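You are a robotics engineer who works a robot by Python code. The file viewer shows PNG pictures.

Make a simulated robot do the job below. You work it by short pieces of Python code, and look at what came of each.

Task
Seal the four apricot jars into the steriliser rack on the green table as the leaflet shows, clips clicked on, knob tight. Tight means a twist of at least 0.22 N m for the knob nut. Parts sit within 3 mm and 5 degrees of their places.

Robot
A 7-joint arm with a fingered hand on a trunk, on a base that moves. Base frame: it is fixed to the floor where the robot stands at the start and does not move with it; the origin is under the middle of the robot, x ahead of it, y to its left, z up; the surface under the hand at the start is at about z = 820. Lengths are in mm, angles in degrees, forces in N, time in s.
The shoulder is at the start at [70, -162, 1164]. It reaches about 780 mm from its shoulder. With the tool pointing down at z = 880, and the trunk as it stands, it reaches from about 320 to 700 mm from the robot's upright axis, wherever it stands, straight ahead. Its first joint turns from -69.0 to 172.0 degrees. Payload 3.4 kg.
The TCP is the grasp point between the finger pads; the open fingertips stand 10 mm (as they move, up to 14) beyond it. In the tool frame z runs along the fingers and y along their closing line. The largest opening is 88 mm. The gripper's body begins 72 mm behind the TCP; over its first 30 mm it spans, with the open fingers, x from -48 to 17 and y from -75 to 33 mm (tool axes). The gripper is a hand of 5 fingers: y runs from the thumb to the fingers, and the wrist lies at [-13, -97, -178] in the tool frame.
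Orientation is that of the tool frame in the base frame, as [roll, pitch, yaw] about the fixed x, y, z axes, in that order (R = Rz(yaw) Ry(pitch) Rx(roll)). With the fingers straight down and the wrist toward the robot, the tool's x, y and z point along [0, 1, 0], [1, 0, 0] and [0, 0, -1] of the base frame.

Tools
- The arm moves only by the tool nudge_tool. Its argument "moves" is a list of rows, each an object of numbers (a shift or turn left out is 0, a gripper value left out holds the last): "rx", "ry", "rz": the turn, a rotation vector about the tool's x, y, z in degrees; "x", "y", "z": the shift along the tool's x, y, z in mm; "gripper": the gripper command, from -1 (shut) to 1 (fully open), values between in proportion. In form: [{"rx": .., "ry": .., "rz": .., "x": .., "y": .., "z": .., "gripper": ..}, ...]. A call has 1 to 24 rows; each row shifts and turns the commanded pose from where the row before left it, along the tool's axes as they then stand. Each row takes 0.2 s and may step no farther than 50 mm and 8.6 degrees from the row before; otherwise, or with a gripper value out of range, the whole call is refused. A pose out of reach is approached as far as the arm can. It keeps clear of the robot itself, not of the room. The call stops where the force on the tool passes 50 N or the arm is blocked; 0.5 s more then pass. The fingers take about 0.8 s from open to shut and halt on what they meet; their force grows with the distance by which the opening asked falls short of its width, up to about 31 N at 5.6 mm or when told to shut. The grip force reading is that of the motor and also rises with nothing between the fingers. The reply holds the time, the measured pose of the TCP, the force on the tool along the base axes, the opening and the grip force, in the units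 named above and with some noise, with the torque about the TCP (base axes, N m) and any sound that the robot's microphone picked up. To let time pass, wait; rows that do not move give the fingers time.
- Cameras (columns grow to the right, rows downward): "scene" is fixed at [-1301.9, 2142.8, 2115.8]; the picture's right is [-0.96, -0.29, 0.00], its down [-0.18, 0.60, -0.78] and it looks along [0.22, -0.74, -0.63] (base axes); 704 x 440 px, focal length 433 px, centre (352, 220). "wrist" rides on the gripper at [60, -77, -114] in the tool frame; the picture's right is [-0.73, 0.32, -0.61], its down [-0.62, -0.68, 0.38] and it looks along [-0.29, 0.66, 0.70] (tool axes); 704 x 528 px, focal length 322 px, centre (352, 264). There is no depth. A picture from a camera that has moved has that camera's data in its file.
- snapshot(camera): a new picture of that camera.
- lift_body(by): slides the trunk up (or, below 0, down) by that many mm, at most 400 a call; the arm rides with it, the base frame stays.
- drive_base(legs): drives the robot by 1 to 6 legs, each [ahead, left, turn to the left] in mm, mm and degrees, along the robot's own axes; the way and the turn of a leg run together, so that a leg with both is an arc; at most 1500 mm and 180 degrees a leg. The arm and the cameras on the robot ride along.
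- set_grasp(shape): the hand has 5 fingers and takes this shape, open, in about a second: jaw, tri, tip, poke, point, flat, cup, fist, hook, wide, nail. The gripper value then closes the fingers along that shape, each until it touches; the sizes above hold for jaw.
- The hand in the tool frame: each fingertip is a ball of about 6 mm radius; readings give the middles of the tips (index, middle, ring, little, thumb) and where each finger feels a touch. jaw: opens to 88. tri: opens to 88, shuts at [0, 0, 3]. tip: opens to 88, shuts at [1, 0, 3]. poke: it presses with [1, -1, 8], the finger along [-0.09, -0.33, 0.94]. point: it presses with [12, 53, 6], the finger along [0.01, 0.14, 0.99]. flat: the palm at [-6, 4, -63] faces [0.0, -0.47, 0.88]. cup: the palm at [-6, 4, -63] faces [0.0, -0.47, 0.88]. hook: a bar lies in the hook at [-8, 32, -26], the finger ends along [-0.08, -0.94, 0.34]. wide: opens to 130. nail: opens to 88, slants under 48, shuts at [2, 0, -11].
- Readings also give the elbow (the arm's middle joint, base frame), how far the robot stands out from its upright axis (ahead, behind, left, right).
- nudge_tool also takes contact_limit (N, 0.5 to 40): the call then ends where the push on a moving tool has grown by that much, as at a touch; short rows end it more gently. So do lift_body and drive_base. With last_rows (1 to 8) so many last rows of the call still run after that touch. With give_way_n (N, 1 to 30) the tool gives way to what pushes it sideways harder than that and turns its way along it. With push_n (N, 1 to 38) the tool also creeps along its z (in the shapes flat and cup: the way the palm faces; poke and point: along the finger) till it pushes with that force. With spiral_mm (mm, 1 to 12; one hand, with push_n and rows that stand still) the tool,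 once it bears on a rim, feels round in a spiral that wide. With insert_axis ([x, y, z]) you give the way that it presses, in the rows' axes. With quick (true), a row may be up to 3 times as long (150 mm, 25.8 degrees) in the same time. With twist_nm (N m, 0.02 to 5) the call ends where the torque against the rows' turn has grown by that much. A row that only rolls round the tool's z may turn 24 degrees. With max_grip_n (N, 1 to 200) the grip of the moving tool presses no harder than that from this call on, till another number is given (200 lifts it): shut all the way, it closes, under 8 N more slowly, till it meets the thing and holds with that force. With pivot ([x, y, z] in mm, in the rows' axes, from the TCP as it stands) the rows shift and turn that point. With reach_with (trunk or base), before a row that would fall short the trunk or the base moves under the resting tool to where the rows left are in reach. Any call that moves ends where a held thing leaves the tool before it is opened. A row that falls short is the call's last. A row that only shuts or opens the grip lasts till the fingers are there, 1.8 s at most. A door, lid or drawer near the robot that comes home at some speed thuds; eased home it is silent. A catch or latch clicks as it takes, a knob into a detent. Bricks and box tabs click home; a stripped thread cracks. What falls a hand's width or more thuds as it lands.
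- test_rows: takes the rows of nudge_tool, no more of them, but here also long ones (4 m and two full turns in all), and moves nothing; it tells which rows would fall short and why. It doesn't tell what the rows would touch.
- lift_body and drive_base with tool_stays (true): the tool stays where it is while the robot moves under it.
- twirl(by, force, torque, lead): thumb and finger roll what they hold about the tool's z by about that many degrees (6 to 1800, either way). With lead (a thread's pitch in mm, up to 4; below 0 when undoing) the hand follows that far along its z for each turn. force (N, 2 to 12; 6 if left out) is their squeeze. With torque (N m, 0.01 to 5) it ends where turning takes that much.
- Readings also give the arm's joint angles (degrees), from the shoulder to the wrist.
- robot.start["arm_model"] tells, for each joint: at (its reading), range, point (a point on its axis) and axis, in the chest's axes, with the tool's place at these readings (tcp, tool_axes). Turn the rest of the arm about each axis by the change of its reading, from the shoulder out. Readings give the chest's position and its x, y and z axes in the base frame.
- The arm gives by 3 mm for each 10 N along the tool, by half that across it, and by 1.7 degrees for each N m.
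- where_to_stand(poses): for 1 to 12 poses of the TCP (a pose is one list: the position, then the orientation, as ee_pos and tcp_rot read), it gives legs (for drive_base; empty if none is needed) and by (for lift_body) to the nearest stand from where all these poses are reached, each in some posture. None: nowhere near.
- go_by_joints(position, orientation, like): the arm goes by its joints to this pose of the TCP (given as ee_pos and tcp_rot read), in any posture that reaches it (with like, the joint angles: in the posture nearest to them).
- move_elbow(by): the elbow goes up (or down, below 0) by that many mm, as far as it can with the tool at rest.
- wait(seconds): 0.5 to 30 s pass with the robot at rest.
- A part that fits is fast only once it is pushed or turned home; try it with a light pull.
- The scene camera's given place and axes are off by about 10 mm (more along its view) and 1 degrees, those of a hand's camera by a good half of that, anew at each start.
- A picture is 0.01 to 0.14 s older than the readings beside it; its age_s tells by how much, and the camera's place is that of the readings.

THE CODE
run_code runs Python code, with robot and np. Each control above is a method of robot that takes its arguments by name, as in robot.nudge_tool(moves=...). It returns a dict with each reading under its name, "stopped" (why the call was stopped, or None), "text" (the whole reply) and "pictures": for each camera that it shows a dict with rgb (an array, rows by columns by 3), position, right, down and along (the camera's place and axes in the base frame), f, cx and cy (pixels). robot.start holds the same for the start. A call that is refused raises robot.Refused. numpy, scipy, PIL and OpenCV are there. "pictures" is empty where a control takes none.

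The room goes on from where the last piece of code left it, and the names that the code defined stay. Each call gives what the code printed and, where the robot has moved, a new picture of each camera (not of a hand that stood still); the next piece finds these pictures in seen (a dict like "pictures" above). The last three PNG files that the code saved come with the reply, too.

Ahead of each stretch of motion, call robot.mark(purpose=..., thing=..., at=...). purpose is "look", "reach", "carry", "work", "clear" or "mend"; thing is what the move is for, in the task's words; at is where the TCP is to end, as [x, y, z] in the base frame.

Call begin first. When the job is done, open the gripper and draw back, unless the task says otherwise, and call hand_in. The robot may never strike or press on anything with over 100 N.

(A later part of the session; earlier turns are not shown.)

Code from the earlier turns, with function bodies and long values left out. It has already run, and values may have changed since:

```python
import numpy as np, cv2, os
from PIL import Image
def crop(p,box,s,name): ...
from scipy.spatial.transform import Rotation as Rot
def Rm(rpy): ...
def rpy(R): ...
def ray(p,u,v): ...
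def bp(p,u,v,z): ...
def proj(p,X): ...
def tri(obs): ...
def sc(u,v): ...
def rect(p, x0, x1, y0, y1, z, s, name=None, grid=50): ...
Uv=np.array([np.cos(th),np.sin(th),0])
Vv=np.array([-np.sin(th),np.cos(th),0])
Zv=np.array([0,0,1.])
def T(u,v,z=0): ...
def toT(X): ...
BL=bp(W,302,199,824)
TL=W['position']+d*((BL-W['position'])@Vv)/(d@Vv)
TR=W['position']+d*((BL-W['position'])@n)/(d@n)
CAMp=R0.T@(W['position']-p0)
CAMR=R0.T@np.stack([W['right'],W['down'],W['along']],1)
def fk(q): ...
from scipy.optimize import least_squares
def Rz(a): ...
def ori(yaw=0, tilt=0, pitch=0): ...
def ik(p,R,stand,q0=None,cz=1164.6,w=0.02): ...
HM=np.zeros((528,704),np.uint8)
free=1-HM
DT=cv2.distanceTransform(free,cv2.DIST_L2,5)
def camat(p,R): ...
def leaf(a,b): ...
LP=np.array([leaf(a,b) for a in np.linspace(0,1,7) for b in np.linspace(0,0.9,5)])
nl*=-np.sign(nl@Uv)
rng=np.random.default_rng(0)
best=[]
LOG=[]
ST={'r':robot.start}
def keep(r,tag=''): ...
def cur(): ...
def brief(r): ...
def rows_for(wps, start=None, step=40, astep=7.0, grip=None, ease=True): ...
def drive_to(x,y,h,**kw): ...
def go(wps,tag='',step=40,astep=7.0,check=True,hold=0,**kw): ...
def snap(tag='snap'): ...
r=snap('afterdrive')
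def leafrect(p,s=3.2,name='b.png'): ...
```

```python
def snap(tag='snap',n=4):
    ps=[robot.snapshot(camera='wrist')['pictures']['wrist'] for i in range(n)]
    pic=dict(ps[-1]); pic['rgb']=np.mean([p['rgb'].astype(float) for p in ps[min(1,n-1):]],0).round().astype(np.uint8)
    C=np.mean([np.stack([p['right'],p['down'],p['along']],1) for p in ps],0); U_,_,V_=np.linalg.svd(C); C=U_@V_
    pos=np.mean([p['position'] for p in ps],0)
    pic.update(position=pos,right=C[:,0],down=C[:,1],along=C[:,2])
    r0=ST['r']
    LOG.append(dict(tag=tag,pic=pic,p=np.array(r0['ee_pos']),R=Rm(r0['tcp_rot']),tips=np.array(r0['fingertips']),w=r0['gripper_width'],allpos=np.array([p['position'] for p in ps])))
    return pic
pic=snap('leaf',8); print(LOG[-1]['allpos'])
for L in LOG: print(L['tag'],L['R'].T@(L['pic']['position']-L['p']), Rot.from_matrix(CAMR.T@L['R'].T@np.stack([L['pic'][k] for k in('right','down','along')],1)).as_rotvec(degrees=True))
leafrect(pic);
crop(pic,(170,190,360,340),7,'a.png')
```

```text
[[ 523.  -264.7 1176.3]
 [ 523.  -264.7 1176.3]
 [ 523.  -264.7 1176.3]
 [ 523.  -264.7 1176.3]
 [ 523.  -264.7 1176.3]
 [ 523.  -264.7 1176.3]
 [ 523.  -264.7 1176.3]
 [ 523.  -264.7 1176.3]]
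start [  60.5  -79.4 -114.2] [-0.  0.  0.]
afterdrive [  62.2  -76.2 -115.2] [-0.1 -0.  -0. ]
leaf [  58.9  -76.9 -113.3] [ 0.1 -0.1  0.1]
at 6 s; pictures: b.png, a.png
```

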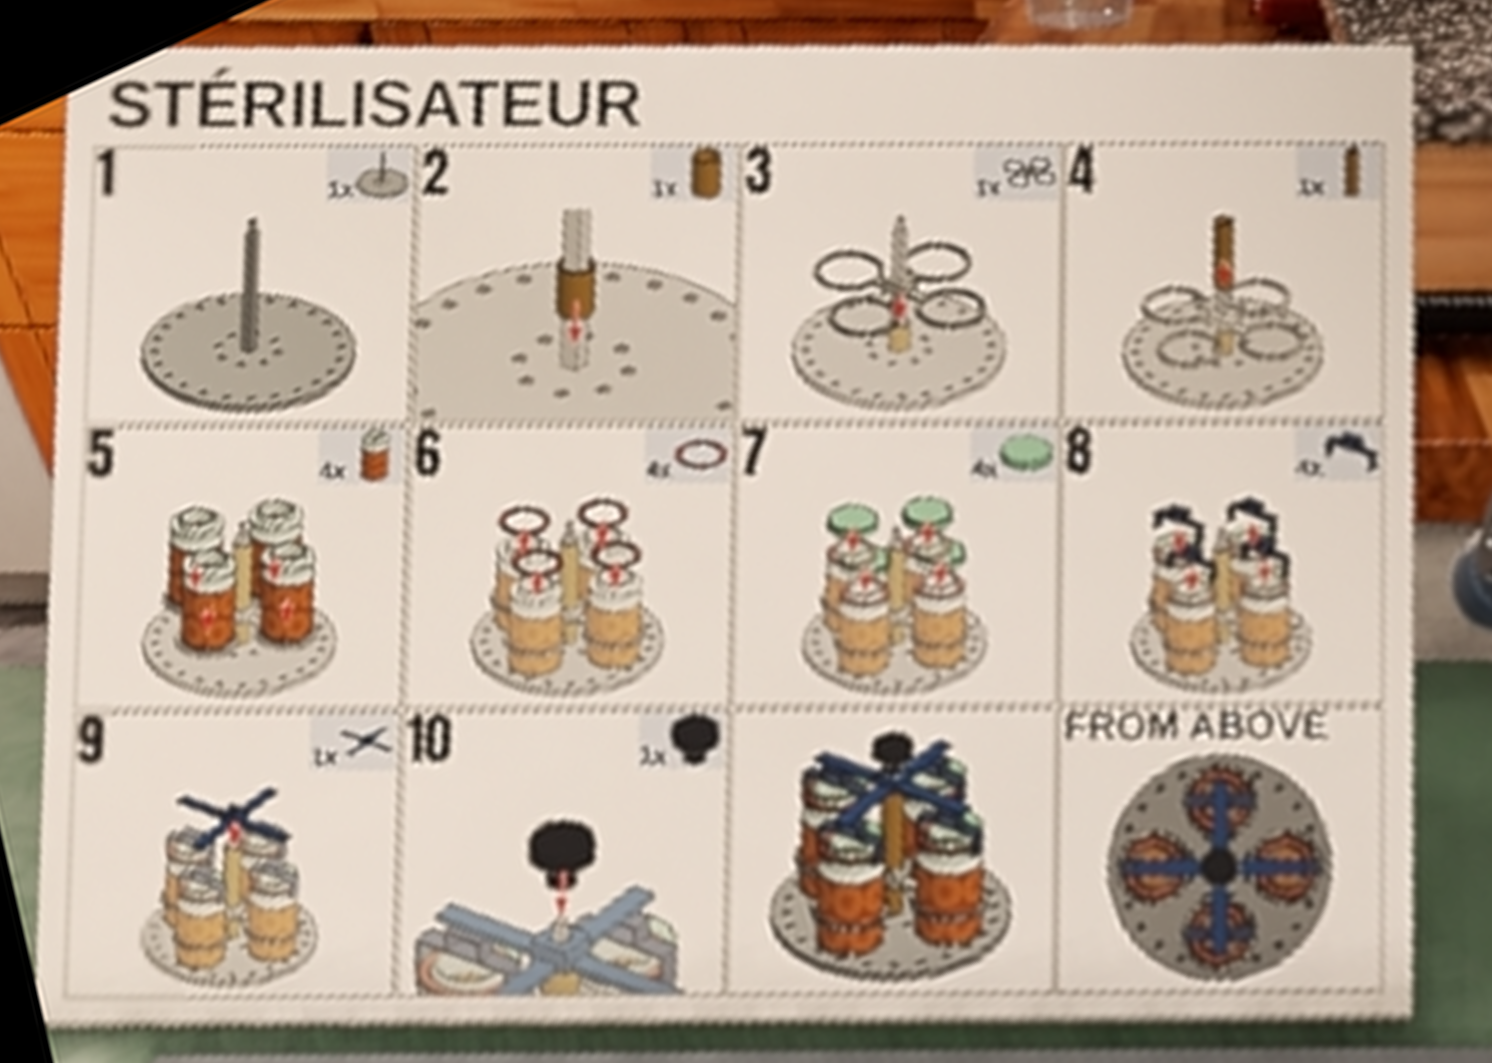

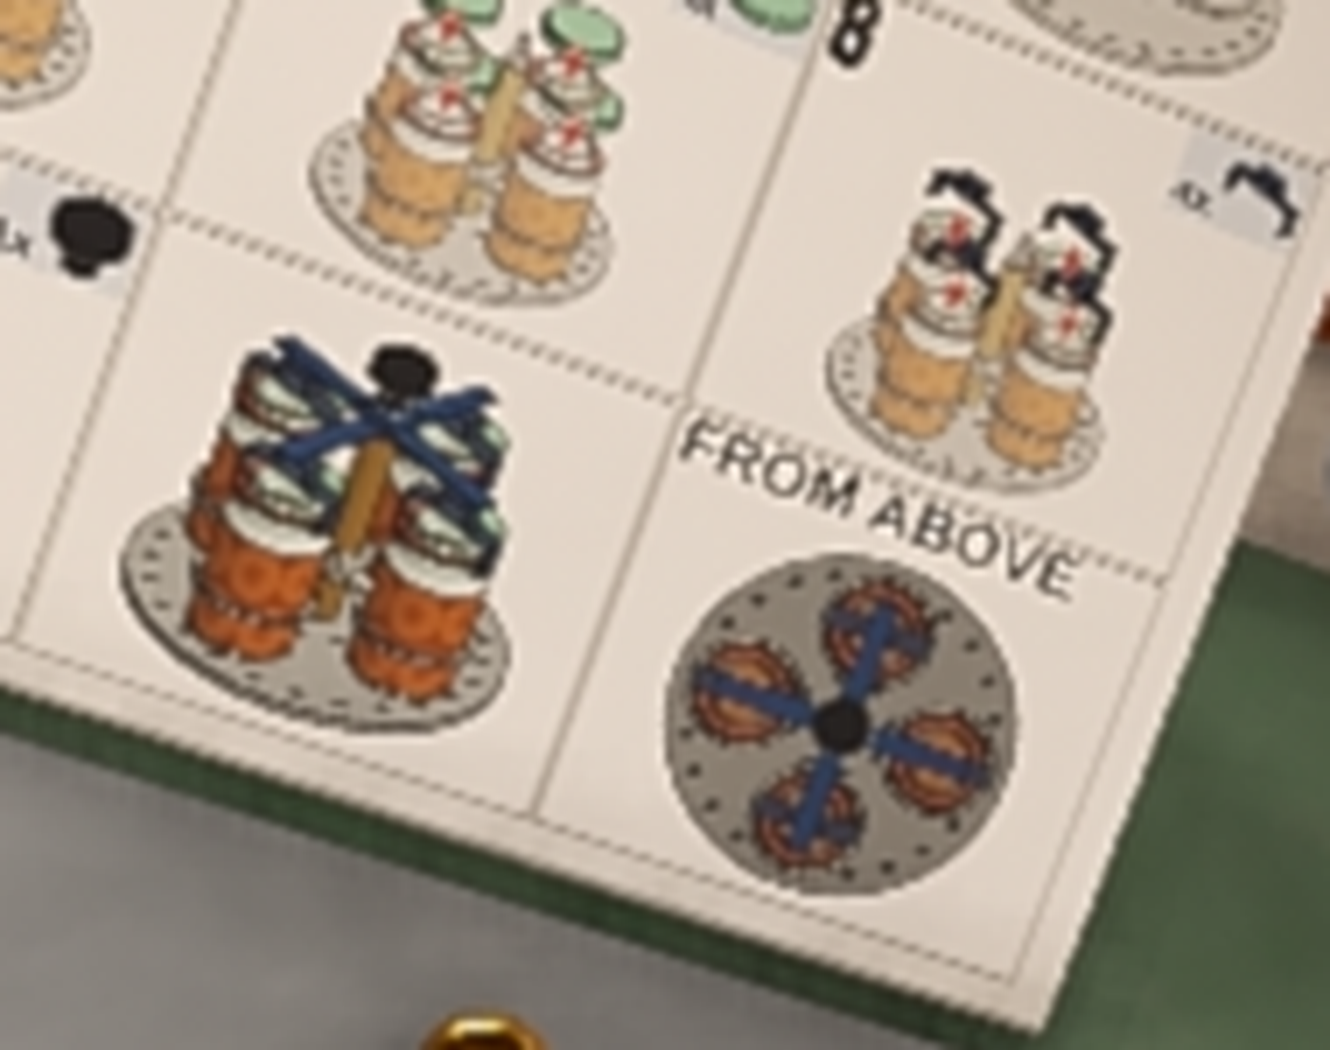

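```python
np.set_printoptions(precision=2)
for i in range(6):
    r=robot.wait(seconds=0.5); p=robot.snapshot(camera='wrist')['pictures']['wrist']
    print(r['t'],r['ee_pos'],r['tcp_rot'],r['robot x, y, heading'],r['chest position'],r['joint angles'],p['position'],p['along'].tolist(),p['age_s'],r['force'])
print(r['text'])
a=robot.snapshot(camera='wrist')['pictures']['wrist']['rgb'].astype(float);b=robot.snapshot(camera='wrist')['pictures']['wrist']['rgb'].astype(float); print(np.abs(a-b).mean())
print(T(560,-400,1075))
```

```text
6.4 [630.9, -271.0, 1073.8] [163.6, -21.2, 99.1] [69.0, -48.5, 14.7] [70.0, -51.0, 1164.7] [131.5, 92.9, -122.0, 113.3, -102.2, 44.8, -137.4] [ 521.6 -263.  1176.5] [0.8325, 0.0357, -0.5528] 0.031 [-0.8, -0.1, -0.4]
6.9 [630.9, -270.8, 1073.9] [163.6, -21.2, 99.1] [69.0, -48.5, 14.7] [70.0, -51.0, 1164.7] [131.6, 92.9, -122.0, 113.3, -102.2, 44.8, -137.4] [ 521.6 -262.8 1176.6] [0.8325, 0.0358, -0.5529] 0.044 [-0.1, 0.7, -0.1]
7.4 [630.9, -270.8, 1073.9] [163.6, -21.2, 99.1] [69.0, -48.5, 14.7] [70.0, -51.0, 1164.7] [131.6, 92.8, -122.0, 113.3, -102.2, 44.8, -137.4] [ 521.6 -262.8 1176.6] [0.8324, 0.0358, -0.5529] 0.023 [-0.2, 0.3, 0.1]
8.0 [630.9, -270.8, 1073.9] [163.6, -21.2, 99.1] [69.0, -48.5, 14.7] [70.0, -51.0, 1164.7] [131.6, 92.8, -122.0, 113.3, -102.2, 44.8, -137.4] [ 521.6 -262.8 1176.6] [0.8324, 0.0358, -0.5529] 0.035 [-0.3, 0.3, -0.1]
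8.5 [630.9, -270.8, 1073.9] [163.6, -21.2, 99.1] [69.0, -48.5, 14.7] [70.0, -51.0, 1164.7] [131.6, 92.9, -122.0, 113.3, -102.2, 44.8, -137.4] [ 521.6 -262.8 1176.6] [0.8324, 0.0358, -0.5529] 0.014 [0.3, 0.8, 0.6]
9.0 [630.9, -270.8, 1073.9] [163.6, -21.2, 99.1] [69.0, -48.5, 14.7] [70.0, -51.0, 1164.7] [131.6, 92.9, -122.0, 113.3, -102.2, 44.8, -137.4] [ 521.6 -262.8 1176.6] [0.8324, 0.0358, -0.5529] 0.026 [0.3, -0.4, 0.0]
t: 9.0
ee_pos: [630.9, -270.8, 1073.9]
tcp_rot: [163.6, -21.2, 99.1]
force: [0.3, -0.4, 0.0]
mean force: [-0.18, 0.49, -0.05]
ft_torque: [0.0, 0.01, 0.01]
gripper_width: 87.7
grasp_force: 0.1
shape: jaw
fingertips: [[5.6, 49.0, 1.4], [-9.3, 50.5, 4.0], [-22.6, 50.1, 0.0], [-35.9, 48.0, -15.8], [0.5, -49.8, 1.1]]
joint angles: [131.6, 92.9, -122.0, 113.3, -102.2, 44.8, -137.4]
elbow: [276.2, -481.7, 1160.7]
trunk travel left (down, up): [-650.0, 290.0]
robot x, y, heading: [69.0, -48.5, 14.7]
stands out: [543.0, 261.0, 261.0, 534.0]
chest position: [70.0, -51.0, 1164.7]
chest axes: [[0.9665, 0.2567, -0.0001], [-0.2567, 0.9665, 0.0024], [0.0007, -0.0023, 1.0]]
4.633019649621212
[ 633.3  -269.31 1075.  ]
at 9 s; pictures: scene, wrist
```

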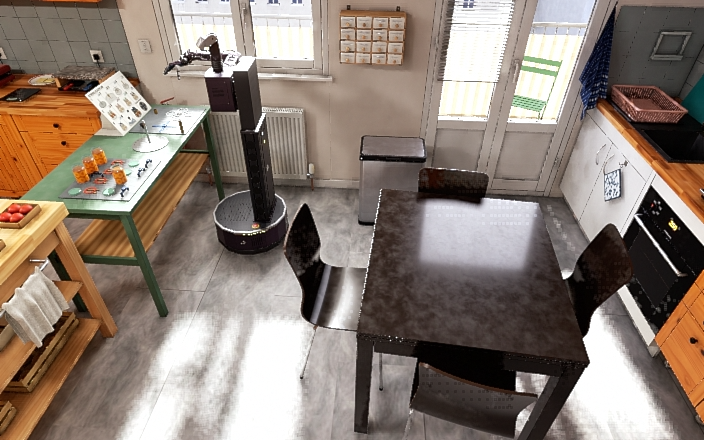

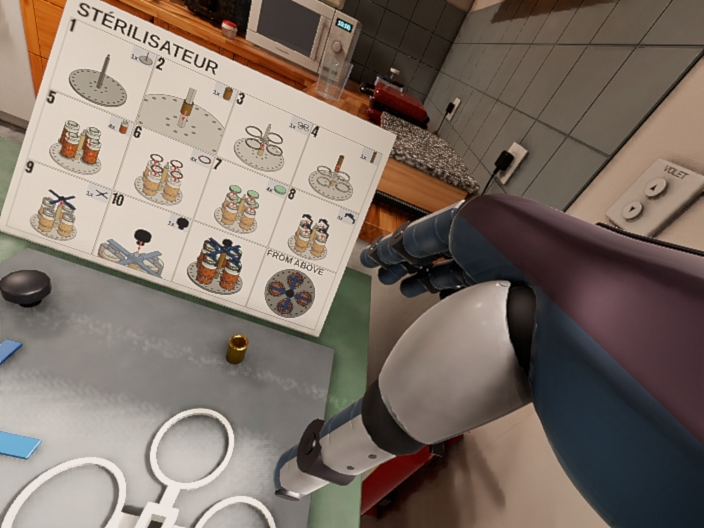

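```python
def settle(t=0.5):
    r=robot.wait(seconds=t); ST['r']=r; return r
r=settle(); pic=snap('leaf2',8); L=LOG[-1]
CAMp=L['R'].T@(pic['position']-L['p']); CAMR=L['R'].T@np.stack([pic[k] for k in('right','down','along')],1); print(CAMp)
robot.mark(purpose='reach',thing='short spacer sleeve',at=[float(v) for v in T(714,-360,845)])
r=keep(robot.set_grasp(shape='tri')); print(r['text'])
r=settle(); pic=snap('tri',6)
def show(pic,box=(0,0,704,528),s=2,name='a.png',pts=(),circ=(),lines=(),ticks=True,gamma=1.0):
    x0,y0,x1,y1=box
    M=np.array([[s,0,(0.5-x0)*s-0.5],[0,s,(0.5-y0)*s-0.5]],float)
    rgb=pic['rgb']
    if gamma!=1: rgb=(255*(rgb/255.)**gamma).astype(np.uint8)
    im=cv2.warpAffine(rgb,M,(int((x1-x0)*s),int((y1-y0)*s)),flags=cv2.INTER_CUBIC)
    f=lambda uv:(np.asarray(uv)@M[:,:2].T+M[:,2])
    for X in pts:
        q=f(proj(pic,X)); cv2.drawMarker(im,(int(round(q[0])),int(round(q[1]))),(255,0,255),cv2.MARKER_CROSS,9,1)
    for X,rad in circ:
        q=f(proj(pic,X)); dd=(np.array(X)-pic['position'])@pic['along']; cv2.circle(im,(int(round(q[0])),int(round(q[1]))),int(rad*pic['f']/dd*s),(0,255,255),1)
    for Lx in lines:
        q=f(proj(pic,Lx)); cv2.polylines(im,[np.round(q*16).astype(np.int32)],False,(0,255,0),1,cv2.LINE_AA,4)
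    if ticks:
        st=50 if s<3 else (20 if s<6 else 10)
        for x in range(int(np.ceil(x0/st)*st),int(x1),st):
            c=int(round(f((x,0))[0])); cv2.line(im,(c,0),(c,8),(255,255,0),1); cv2.putText(im,str(x),(c-12,20),0,0.4,(255,255,0),1)
        for y in range(int(np.ceil(y0/st)*st),int(y1),st):
            c=int(round(f((0,y))[1])); cv2.line(im,(0,c),(8,c),(255,255,0),1); cv2.putText(im,str(y),(10,c+4),0,0.4,(255,255,0),1)
    if name: Image.fromarray(im).save(name)
    return im
def tipsW(L): return L['p']+L['tips']@L['R'].T
show(pic,(140,200,480,528),4,circ=[(t,6) for t in tipsW(LOG[-1])],gamma=0.7);
```

```text
[  60.62  -77.86 -113.23]
t: 10.4
ee_pos: [630.9, -270.8, 1073.9]
tcp_rot: [163.6, -21.2, 99.1]
force: [-0.4, 0.0, 0.5]
ft_torque: [0.0, -0.02, 0.0]
gripper_width: 86.4
grasp_force: 0.0
shape: tri
fingertips: [[7.3, 49.2, 2.6], [-7.4, 50.1, 3.1], [-21.1, -5.0, -42.5], [-31.3, -6.7, -45.9], [0.5, -49.8, 1.1]]
joint angles: [131.6, 92.9, -122.0, 113.3, -102.3, 44.8, -137.4]
elbow: [276.2, -481.7, 1160.7]
trunk travel left (down, up): [-650.0, 290.0]
robot x, y, heading: [69.0, -48.5, 14.7]
stands out: [543.0, 261.0, 261.0, 534.0]
chest position: [70.0, -51.0, 1164.7]
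chest axes: [[0.9665, 0.2567, -0.0001], [-0.2567, 0.9665, 0.0024], [0.0007, -0.0023, 1.0]]
at 11 s; pictures: scene, wrist, a.png
```

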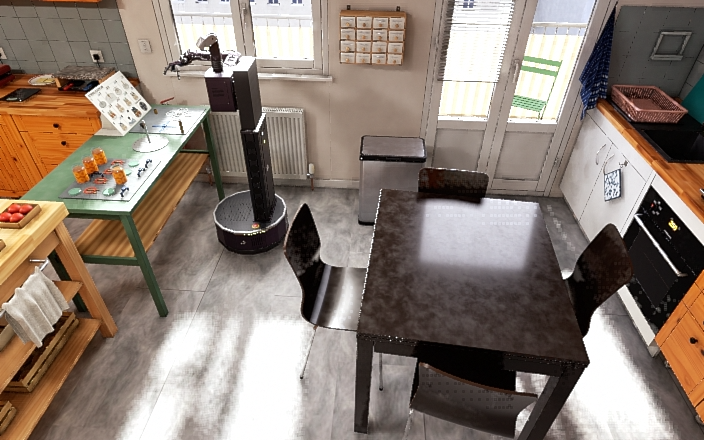

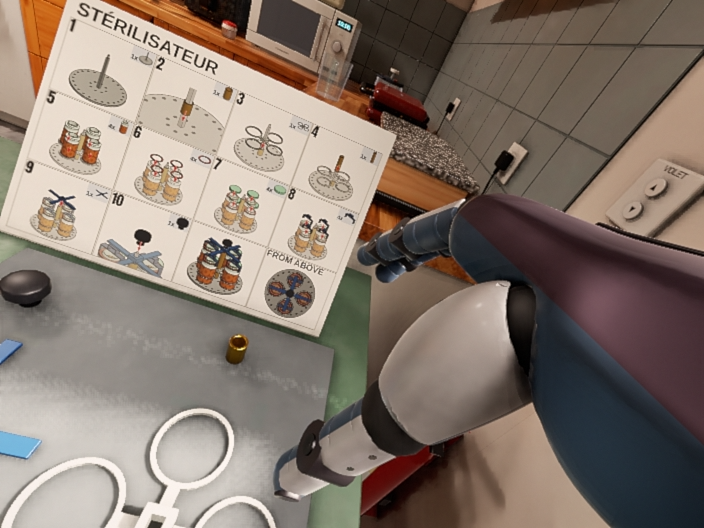

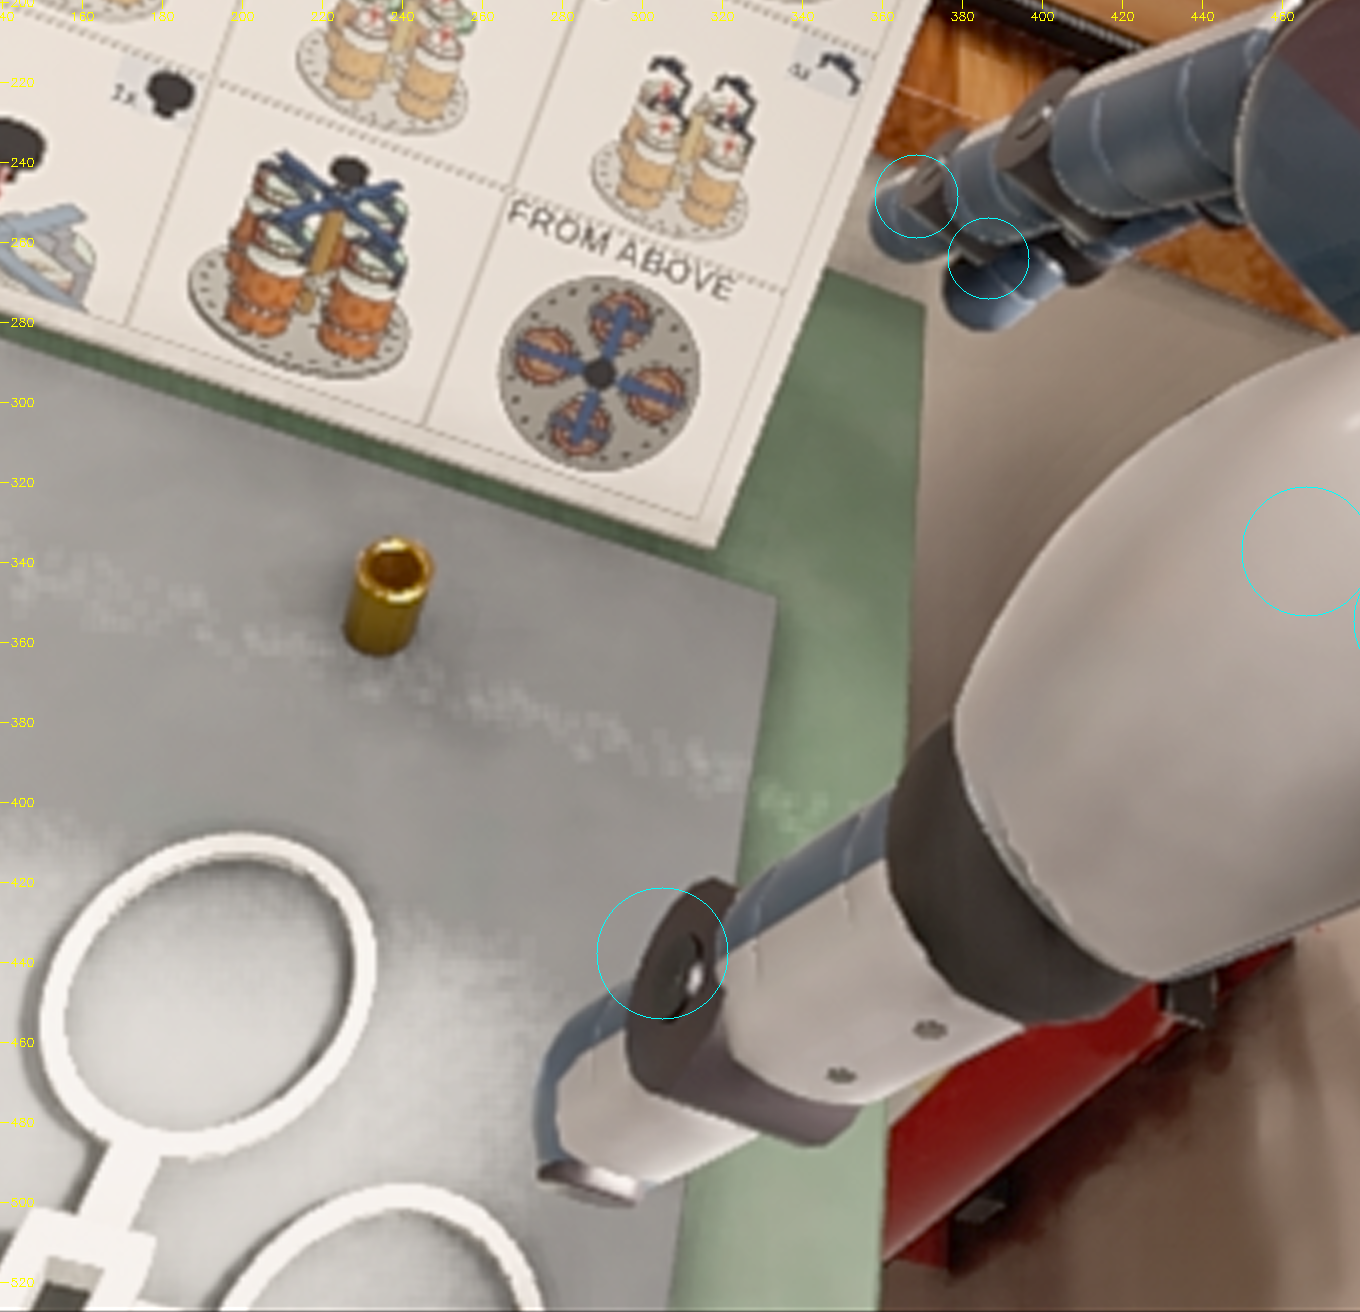

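```python
np.set_printoptions(precision=1)
sl=bp(pic,234.5,356,823); print(sl,toT(sl))
def gw(w): return float(np.clip(w/87.5*2-1,-1,1))
def gos(wps,tag,n=5,**kw):
    r=go(wps,tag,**kw); settle(); snap(tag,n); print('   settled',cur()[0],'log',len(LOG)-1); return r
gos([(sl+T(-85,-15,160),ori(-8,22,7),gw(65))],'ap1')
Image.fromarray(LOG[-1]['pic']['rgb']).save('a.png')
gos([(sl+T(-20,0,85),ori(-15,22,0),gw(48))],'ap2')
```

```text
[ 754.4 -173.3  823. ] [ 699.  -332.4  823. ]
t 12.1 stop None | pos [ 676.1 -205.5  985.2] T [ 615.6 -347.   985.2] rot [172.4, -21.9, 84.7] F [-0.5, -0.3, -0.4] M [0.04, 0.04, -0.02] w 64.7 gf 0.0 q [110.9, 73.2, -121.7, 108.8, -127.2, 40.8, -95.3] log 4
    joints allow a turn about the tool's z of : [110.0, -20.0]
   err [1.4 0.8 2.2] [ 0.1 -0.1 -0.1]
   settled [ 676.  -205.6  985.5] log 5
t 13.9 stop None | pos [ 735.8 -178.7  904.7] T [ 679.7 -333.7  904.7] rot [-179.6, -21.9, 74.8] F [-0.7, 0.6, 0.8] M [-0.01, 0.0, -0.03] w 46.5 gf 0.1 q [97.3, 55.9, -121.0, 86.7, -122.5, 34.4, -88.0] log 5
    joints allow a turn about the tool's z of : [90.0, -20.0]
   err [ 0.9 -1.1 -3.3] [ 0.   0.4 -0.1]
   settled [ 735.7 -178.4  904.6] log 6
at 14 s; pictures: scene, wrist, a.png
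```

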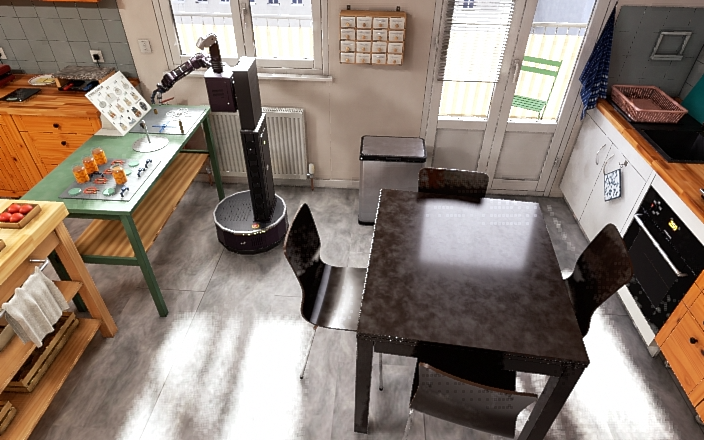

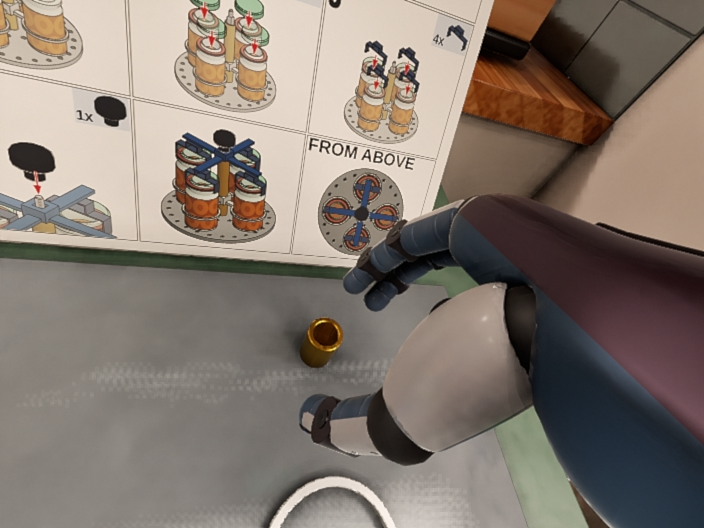

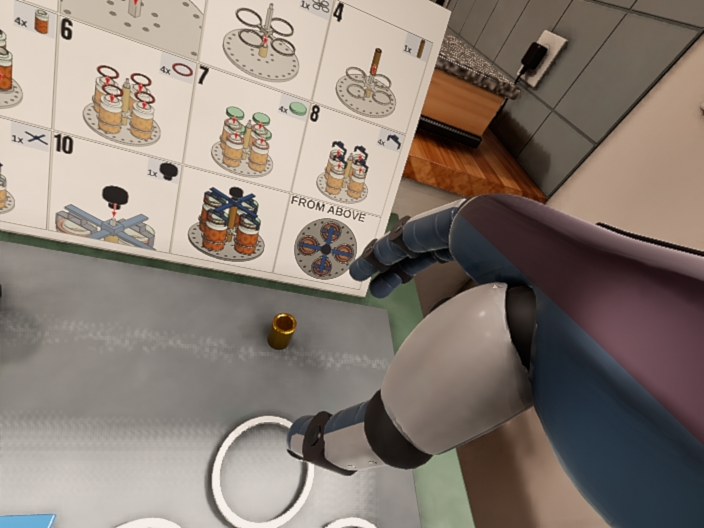

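```python
CAL=dict(x=np.zeros(8))
def fixp(pic,x=None):
    x=CAL['x'] if x is None else x
    C=np.stack([pic['right'],pic['down'],pic['along']],1); U_,_,V_=np.linalg.svd(C); C=U_@V_
    C2=C@Rot.from_rotvec(x[3:6],degrees=True).as_matrix()
    q=dict(pic); q.update(position=pic['position']+C@x[:3],right=C2[:,0],down=C2[:,1],along=C2[:,2],f=pic['f']*(1+x[6]/100),k1=x[7]/100,cx=351.5,cy=263.5); return q
def proj(p,X):
    d=np.asarray(X,float)-p['position']; w=d@p['along']; a=(d@p['right'])/w; b=(d@p['down'])/w
    k=1+p.get('k1',0)*(a*a+b*b)
    return np.stack([p['cx']+p['f']*a*k,p['cy']+p['f']*b*k],-1)
def ray(p,u,v):
    a0=(np.asarray(u,float)-p['cx'])/p['f']; b0=(np.asarray(v,float)-p['cy'])/p['f']; a,b=a0,b0
    for i in range(8):
        k=1+p.get('k1',0)*(a*a+b*b); a=a0/k; b=b0/k
    d=p['along']+p['right']*a[...,None]+p['down']*b[...,None]; return d/np.linalg.norm(d,axis=-1,keepdims=True)
def bp(p,u,v,z):
    d=ray(p,u,v); return p['position']+d*((z-p['position'][2])/d[...,2])[...,None]
def V(i=-1): return fixp(LOG[i]['pic'])
HM2=HM.copy(); cv2.fillPoly(HM2,[np.array([(338,270),(380,225),(470,190),(470,470),(285,470),(283,415),(300,390),(380,380),(420,310),(360,315)])],1); HM2=cv2.dilate(HM2,np.ones((9,9),np.uint8))
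def planeimg(p,O,ex,ey,nx,ny,mask=HM2):
    A,B=np.meshgrid(np.arange(nx),np.arange(ny)); X=O+A[...,None]*ex+B[...,None]*ey
    uv=proj(p,X).astype(np.float32); front=((X-p['position'])@p['along'])>20
    g=cv2.cvtColor(p['rgb'],cv2.COLOR_RGB2GRAY)
    im=cv2.remap(g,uv[...,0],uv[...,1],cv2.INTER_CUBIC); ok=cv2.remap(1-mask,uv[...,0],uv[...,1],cv2.INTER_NEAREST)*front
    return im,ok.astype(np.uint8),uv
def planetracks(idx,ref,O,ex,ey,nx,ny,h=18,sr=30,nmax=150,thr=0.8,blur=1.2,qual=0.03):
    D={i:planeimg(V(i),O,ex,ey,nx,ny) for i in idx}
    G={i:cv2.GaussianBlur(D[i][0].astype(np.float32),(0,0),blur) for i in idx}
    OK={i:cv2.erode(D[i][1],np.ones((2*h+3,2*h+3),np.uint8),borderValue=0) for i in idx}
    cs=cv2.goodFeaturesToTrack(G[ref],nmax,qual,h,mask=OK[ref],blockSize=9)
    out=[]
    if cs is None: return out
    for c in cs[:,0].astype(int):
        x,y=c; t=G[ref][y-h:y+h+1,x-h:x+h+1]; tr={ref:proj(V(ref),O+x*ex+y*ey)}
        for i in idx:
            if i==ref: continue
            x0,y0=max(0,x-h-sr),max(0,y-h-sr); w=G[i][y0:y+h+sr+1,x0:x+h+sr+1]
            m=cv2.matchTemplate(w,t,cv2.TM_CCOEFF_NORMED); _,mx,_,(a,b)=cv2.minMaxLoc(m)
            if mx<thr or a in(0,m.shape[1]-1) or b in(0,m.shape[0]-1) or not OK[i][y0+b+h,x0+a+h]: continue
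            da=0.5*(m[b,a-1]-m[b,a+1])/(m[b,a-1]-2*m[b,a]+m[b,a+1]); db=0.5*(m[b-1,a]-m[b+1,a])/(m[b-1,a]-2*m[b,a]+m[b+1,a])
            tr[i]=proj(V(i),O+(x0+a+h+da)*ex+(y0+b+h+db)*ey)
        if len(tr)>1: out.append(tr)
    return out
def ba(tracks,free=(0,1,2,3,4,5),verbose=True,extra=None):
    ids=sorted({i for t in tracks for i in t}); K={i:np.array([k for k,t in enumerate(tracks) if i in t]) for i in ids}; UV={i:np.array([t[i] for t in tracks if i in t]) for i in ids}
    def solve(x):
        A=np.zeros((len(tracks),3,3)); b=np.zeros((len(tracks),3)); P={i:fixp(LOG[i]['pic'],x) for i in ids}
        wt={i:np.ones(len(K[i])) for i in ids}
        for it in range(2):
            A[:]=0;b[:]=0
            for i in ids:
                d=ray(P[i],UV[i][:,0],UV[i][:,1]); M=(np.eye(3)-d[:,:,None]*d[:,None,:])*wt[i][:,None,None]; A[K[i]]+=M; b[K[i]]+=M@P[i]['position']
            X=np.linalg.solve(A+1e-12*np.eye(3),b[...,None])[...,0]
            wt={i:(300/np.linalg.norm(X[K[i]]-P[i]['position'],axis=1))**2 for i in ids}
        return X,{i:proj(P[i],X[K[i]])-UV[i] for i in ids}
    def full(y): x=CAL['x'].copy(); x[list(free)]=y; return x
    def res(y):
        x=full(y); X,E=solve(x); return np.concatenate([E[i].ravel() for i in ids]+[x/np.array([8,8,15,1,1,1,3,10])*0.3]+([extra(x,X)] if extra else []))
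    s=least_squares(res,CAL['x'][list(free)],loss='soft_l1',f_scale=0.3,x_scale=np.array([5,5,5,.5,.5,.5,1,1])[list(free)])
    x=full(s.x); X,E=solve(x)
    if verbose:
        sd=np.sqrt(np.diag(np.linalg.inv(s.jac.T@s.jac)))*0.3
        print('x',np.round(x,2).tolist(),'sd',np.round(sd,2).tolist(),'cost',round(s.cost,2),{i:(len(E[i]),round(float(np.median(np.linalg.norm(E[i],axis=1))),2)) for i in ids})
    return x,X,E
ex=(TR-TL)/np.linalg.norm(TR-TL); ey=(BL-TL)/np.linalg.norm(BL-TL)
TRK=planetracks([0,1,3,5,6],3,TL-20*ex-20*ey,ex/1.5,ey/1.5,700,520,sr=40)
print(len(TRK))
for fr in [(0,1,2,3,4,5),(0,1,2,3,4,5,7),(0,1,2,3,4,5,6,7)]: x,X,E=ba(TRK,fr)
```

```text
144
x [-0.25, 0.56, 12.05, 0.1, 0.02, -0.27, 0.0, 0.0] sd [2.4, 0.91, 1.19, 0.09, 0.07, 0.13] cost 13.88 {0: (75, 0.06), 1: (5, 0.25), 3: (144, 0.13), 5: (84, 0.22), 6: (41, 0.14)}
x [-5.65, -2.86, 15.97, 0.13, 0.26, -0.65, 0.0, -0.89] sd [2.6, 1.04, 1.32, 0.08, 0.08, 0.15, 0.16] cost 12.55 {0: (75, 0.05), 1: (5, 0.09), 3: (144, 0.09), 5: (84, 0.18), 6: (41, 0.11)}
x [-5.23, -3.39, 15.35, 0.12, 0.28, -0.64, 0.08, -0.86] sd [2.7, 1.39, 1.72, 0.08, 0.08, 0.15, 0.14, 0.17] cost 12.53 {0: (75, 0.04), 1: (5, 0.07), 3: (144, 0.09), 5: (84, 0.17), 6: (41, 0.11)}
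at 14 s; pictures: none, as the robot has not moved
```

```python
CAL['x']=x.copy(); CAL['x'][6]=0
n_=np.linalg.svd(X-X.mean(0))[2][2]; c_=X.mean(0); print('leaf normal',toT(n_).round(3).tolist(), np.degrees(np.arctan2(n_[1],n_[0])), 'rms',np.std((X-c_)@n_))
O=TL-n_*((TL-c_)@n_); ex=np.cross(n_,Zv); ex/=np.linalg.norm(ex); ex*=np.sign(ex@(TR-TL)); ey=np.cross(n_,ex); ey*=-np.sign(ey[2])
TRK=planetracks([0,1,3,5,6],3,O-20*ex-20*ey,ex/1.5,ey/1.5,700,520,sr=10,thr=0.85)
TR2=planetracks([0,1],0,T(830,420,823),-Vv,-Uv,900,480,h=10,sr=14,thr=0.85,nmax=80)
print(len(TRK),len(TR2))
for fr in [(0,1,2,3,4,5),(0,1,2,3,4,5,7),(0,1,2,3,4,5,6,7)]: x,X,E=ba(TRK+TR2,fr)
print(np.sort(X[len(TRK):,2]))
CAL['x']=x
ims=[show(V(i),(260,230,420,510),3.4,None,circ=[(t,6) for t in tipsW(LOG[i])[[0,1,4]]],gamma=0.6) for i in (4,5,6)]
Image.fromarray(np.hstack(ims)).save('a.png')
for i in (4,5,6): print(LOG[i]['tips'][[0,1,4]].tolist())
```

```text
leaf normal [0.861, 0.02, -0.509] 13.859928946491317 rms 3.155940263954711
139 58
x [-13.03, -4.78, 17.56, 0.31, 0.5, -0.89, 0.0, -0.86] sd [1.84, 0.71, 1.06, 0.07, 0.03, 0.12] cost 6.24 {0: (132, 0.05), 1: (64, 0.07), 3: (139, 0.08), 5: (80, 0.19), 6: (40, 0.13)}
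x [-12.2, -3.97, 16.66, 0.32, 0.45, -0.8, 0.0, -0.62] sd [1.87, 0.84, 1.15, 0.07, 0.04, 0.13, 0.12] cost 6.07 {0: (132, 0.04), 1: (64, 0.05), 3: (139, 0.08), 5: (80, 0.2), 6: (40, 0.14)}
x [-7.25, -5.81, 12.93, 0.22, 0.45, -0.64, 0.44, -0.44] sd [2.32, 0.91, 1.53, 0.08, 0.04, 0.13, 0.12, 0.13] cost 5.46 {0: (132, 0.04), 1: (64, 0.05), 3: (139, 0.08), 5: (80, 0.2), 6: (40, 0.17)}
[826.9 828.7 828.8 829.7 830.6 830.6 830.8 831.5 831.8 832.4 832.8 832.9 832.9 833.  833.1 833.4 833.6 833.7 833.7 834.1 834.1 834.3 834.3 834.6 834.9 834.9
 834.9 835.4 835.5 835.6 836.4 836.5 836.8 837.  839.6 840.2 842.  853.7 854.7 855.2 855.2 855.7 856.5 859.9 862.3 865.6 866.2 870.5 870.7 887.3 889.4 894.
 922.1 924.2 925.7 965.  966.5 975.5]
[[7.3, 49.2, 2.6], [-7.4, 50.1, 3.1], [0.5, -49.8, 1.1]]
[[7.2, 39.0, 3.9], [-6.4, 39.2, 3.0], [-0.2, -38.4, 2.3]]
[[7.4, 30.0, 3.1], [-7.3, 29.6, 3.0], [-1.1, -31.3, 1.6]]
at 14 s; pictures: a.png
```

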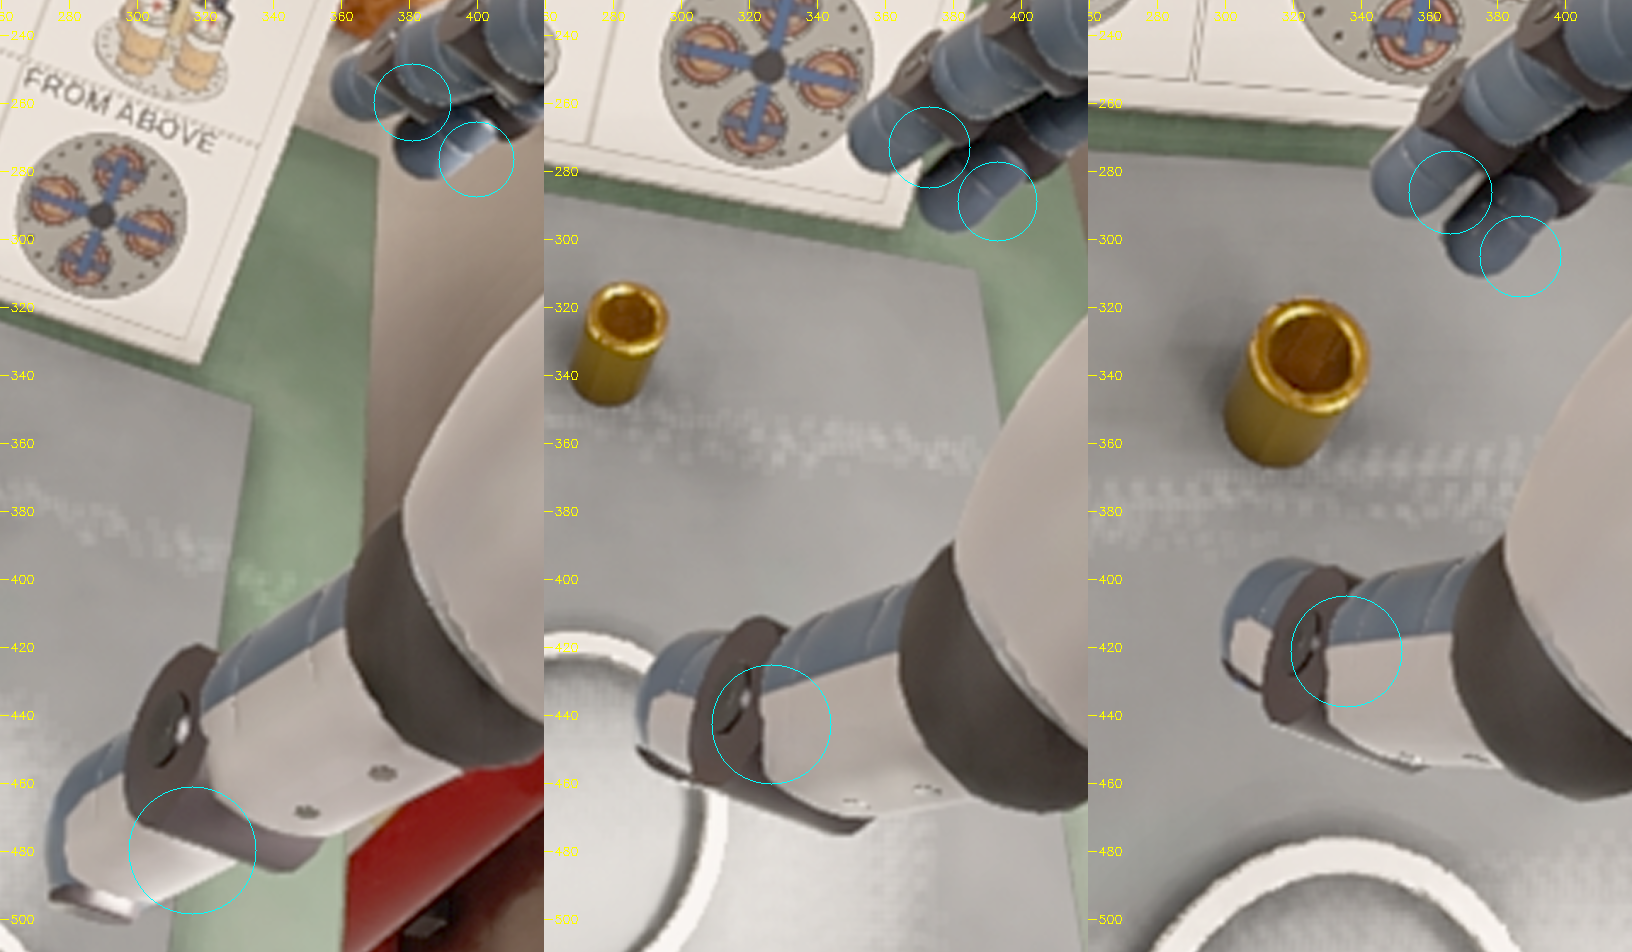

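```python
np.set_printoptions(precision=2)
for L in LOG: print(L['tag'],L['R'].T@(L['pic']['position']-L['p']), Rot.from_matrix(CAMR.T@L['R'].T@np.stack([L['pic'][k] for k in('right','down','along')],1)).as_rotvec(degrees=True))
TIPOBS=[(4,0,367.5,255),(4,1,386,272),(4,4,292,477),(5,0,359,270),(5,1,380,287.5),(5,4,305,436),(6,0,353.5,282.5),(6,1,375,300),(6,4,316,412)]
def tipres(x,X=None): return np.concatenate([(proj(fixp(LOG[i]['pic'],x),tipsW(LOG[i])[k])-[u,v])*(0.15 if k<4 else 0.07) for i,k,u,v in TIPOBS])
def drop(tracks,ids): return [t for t in [{i:u for i,u in t.items() if i not in ids} for t in tracks] if len(t)>1]
CAL['x']=np.zeros(8)
s=least_squares(lambda y:tipres(np.r_[y,0,0,0,0,0]),np.zeros(3)); print('tips only',s.x,(s.fun.reshape(-1,2)/np.array([.15,.15,.07]*3)[:,None]).round(1).tolist())
for ids in [(1,),(0,1)]:
  for fr in [(0,1,2,3,4,5),(0,1,2,3,4,5,7),(0,1,2,3,4,5,6,7)]:
    x,X,E=ba(drop(TRK,ids),fr); x,X,E=ba(drop(TRK,ids),fr,extra=tipres); print()
```

```text
start [  60.5   -79.4  -114.19] [-0.04  0.03  0.01]
afterdrive [  62.23  -76.21 -115.16] [-0.11  0.02 -0.  ]
leaf [  58.86  -76.86 -113.31] [ 0.04 -0.1   0.08]
leaf2 [  60.62  -77.86 -113.23] [-0. -0.  0.]
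tri [  60.62  -77.86 -113.23] [0. 0. 0.]
ap1 [  59.5   -77.08 -112.91] [-0.18 -0.09 -0.16]
ap2 [  60.09  -78.69 -115.51] [-0.    0.01  0.06]
tips only [ 0.87 -4.72 13.24] [[0.1, 0.9], [1.1, 0.6], [3.7, -2.1], [0.0, -1.0], [-0.5, -2.7], [2.2, 1.9], [-1.5, 0.0], [-1.7, 1.0], [1.5, 4.5]]
x [1.33, 5.32, 5.01, 0.5, -0.11, 0.44, 0.0, 0.0] sd [2.7, 1.22, 2.16, 0.11, 0.07, 0.23] cost 4.3 {0: (74, 0.03), 3: (139, 0.07), 5: (80, 0.15), 6: (40, 0.14)}
x [-0.08, -3.59, 13.33, -0.13, 0.21, -0.41, 0.0, 0.0] sd [0.46, 0.62, 1.14, 0.06, 0.04, 0.11] cost 7.23 {0: (74, 0.07), 3: (139, 0.15), 5: (80, 0.25), 6: (40, 0.13)}

x [-3.48, 1.51, 10.33, 0.41, 0.1, -0.08, 0.0, -0.64] sd [3.03, 1.68, 2.66, 0.12, 0.09, 0.28, 0.18] cost 3.74 {0: (74, 0.03), 3: (139, 0.06), 5: (80, 0.13), 6: (40, 0.12)}
x [-0.23, -4.27, 13.48, -0.07, 0.27, -0.36, 0.0, -0.97] sd [0.45, 0.47, 1.11, 0.06, 0.04, 0.11, 0.13] cost 5.02 {0: (74, 0.07), 3: (139, 0.1), 5: (80, 0.17), 6: (40, 0.1)}

x [-3.92, 2.24, 10.69, 0.43, 0.08, -0.08, -0.07, -0.65] sd [3.31, 2.67, 2.87, 0.14, 0.12, 0.28, 0.21, 0.18] cost 3.73 {0: (74, 0.03), 3: (139, 0.06), 5: (80, 0.13), 6: (40, 0.12)}
x [-0.18, -4.6, 10.84, 0.05, 0.28, -0.3, 0.37, -0.71] sd [0.46, 0.48, 1.35, 0.07, 0.04, 0.11, 0.1, 0.15] cost 4.47 {0: (74, 0.04), 3: (139, 0.08), 5: (80, 0.16), 6: (40, 0.14)}

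x [5.0, -10.51, 3.31, 0.66, 0.62, -1.18, 0.0, 0.0] sd [4.29, 4.67, 2.74, 0.21, 0.23, 0.48] cost 2.88 {3: (81, 0.12), 5: (80, 0.13), 6: (40, 0.11)}
x [-0.23, -3.51, 8.32, 0.63, 0.25, -0.99, 0.0, 0.0] sd [0.48, 0.59, 1.53, 0.14, 0.06, 0.16] cost 3.69 {3: (81, 0.13), 5: (80, 0.13), 6: (40, 0.12)}

x [-0.41, -17.79, 8.79, 0.58, 1.01, -1.97, 0.0, -0.8] sd [4.33, 5.12, 3.05, 0.21, 0.25, 0.54, 0.21] cost 2.21 {3: (81, 0.07), 5: (80, 0.09), 6: (40, 0.08)}
x [-0.26, -3.91, 9.46, 0.49, 0.27, -0.8, 0.0, -0.62] sd [0.47, 0.58, 1.51, 0.15, 0.06, 0.16, 0.17] cost 3.15 {3: (81, 0.09), 5: (80, 0.1), 6: (40, 0.1)}

x [10.74, -13.15, 12.42, -0.22, 0.95, -1.2, -1.68, -1.05] sd [8.65, 5.37, 3.71, 0.52, 0.23, 0.7, 0.96, 0.24] cost 2.04 {3: (81, 0.07), 5: (80, 0.09), 6: (40, 0.08)}
x [-0.67, -3.88, 15.11, 0.28, 0.49, -1.04, -1.26, -0.99] sd [0.46, 0.51, 1.94, 0.14, 0.08, 0.17, 0.35, 0.19] cost 2.61 {3: (81, 0.08), 5: (80, 0.11), 6: (40, 0.09)}
at 14 s; pictures: none, as the robot has not moved
```

```python
def flow(i,j):
    a=cv2.cvtColor(LOG[i]['pic']['rgb'],cv2.COLOR_RGB2GRAY);b=cv2.cvtColor(LOG[j]['pic']['rgb'],cv2.COLOR_RGB2GRAY)
    c=cv2.goodFeaturesToTrack(a,200,0.05,8,mask=1-HM2); c2,s,_=cv2.calcOpticalFlowPyrLK(a,b,c,None); return np.median((c2-c)[:,0],0)
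print(flow(2,3),flow(3,4))
X_=leaf(.5,.5); print(proj(LOG[3]['pic'],X_)-proj(LOG[2]['pic'],X_))
C0=np.array([60,-77,-114.])
for L in LOG: print(L['tag'],L['p'],L['pic']['position']-L['R']@C0, L['pic']['position']-L['R']@C0-L['p'])
r=ST['r']; print(r['text'])
pp,RR,_,_=fk(r['joint angles']); Cc=np.array(r['chest axes']).T; print(np.array(r['chest position'])+Cc@pp, rpy(Cc@RR))
print(open('now.json').read()[:600]); print(os.listdir('pics')[:10])
```

```text
[-0.35 -0.3 ] [-0.03 -0.  ]
[1.37 0.09]
start [ 374.7  129.7 1152.8] [ 372.3   130.2  1152.99] [-2.4   0.5   0.19]
afterdrive [ 397.1  171.5 1151.7] [ 397.3   173.86 1152.86] [0.2  2.36 1.16]
leaf [ 631.1 -271.1 1073.9] [ 631.56 -271.87 1072.91] [ 0.46 -0.77 -0.99]
leaf2 [ 630.9 -270.8 1073.9] [ 630.16 -269.97 1073.21] [-0.74  0.83 -0.69]
tri [ 630.9 -270.8 1073.9] [ 630.16 -269.97 1073.21] [-0.74  0.83 -0.69]
ap1 [ 676.  -205.6  985.5] [ 676.06 -205.67  984.3 ] [ 0.06 -0.07 -1.2 ]
ap2 [ 735.7 -178.4  904.6] [ 733.95 -178.43  906.05] [-1.75 -0.03  1.45]
t: 14.4
ee_pos: [735.7, -178.4, 904.6]
tcp_rot: [-179.6, -21.9, 75.0]
force: [0.6, 0.7, 0.0]
mean force: [0.22, -0.07, -0.01]
ft_torque: [0.01, 0.01, 0.03]
gripper_width: 47.3
grasp_force: 0.0
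shape: tri
fingertips: [[7.4, 30.0, 3.1], [-7.3, 29.6, 3.0], [-21.0, -5.9, -46.1], [-29.7, -6.2, -52.3], [-1.1, -31.3, 1.6]]
joint angles: [97.3, 55.9, -121.0, 86.8, -122.7, 34.4, -88.0]
elbow: [427.8, -370.3, 1175.3]
trunk travel left (down, up): [-650.0, 290.0]
robot x, y, heading: [69.0, -48.5, 14.7]
stands out: [655.0, 261.0, 261.0, 477.0]
chest position: [70.7, -50.8, 1163.1]
chest axes: [[0.9665, 0.2567, -0.0008], [-0.2567, 0.9665, 0.0021], [0.0014, -0.0018, 1.0]]
[ 734.23 -179.04  905.65] [-179.67  -21.81   75.02]
{"scene": "pics/070_scene", "wrist": "pics/070_wrist"}
['024_wrist.json', '001_scene.png', '053_scene.png', '069_wrist.json', '034_wrist.json', '016_wrist.json', '007_wrist.png', '053_wrist.png', '032_wrist.json', '033_wrist.json']
at 14 s; pictures: none, as the robot has not moved
```

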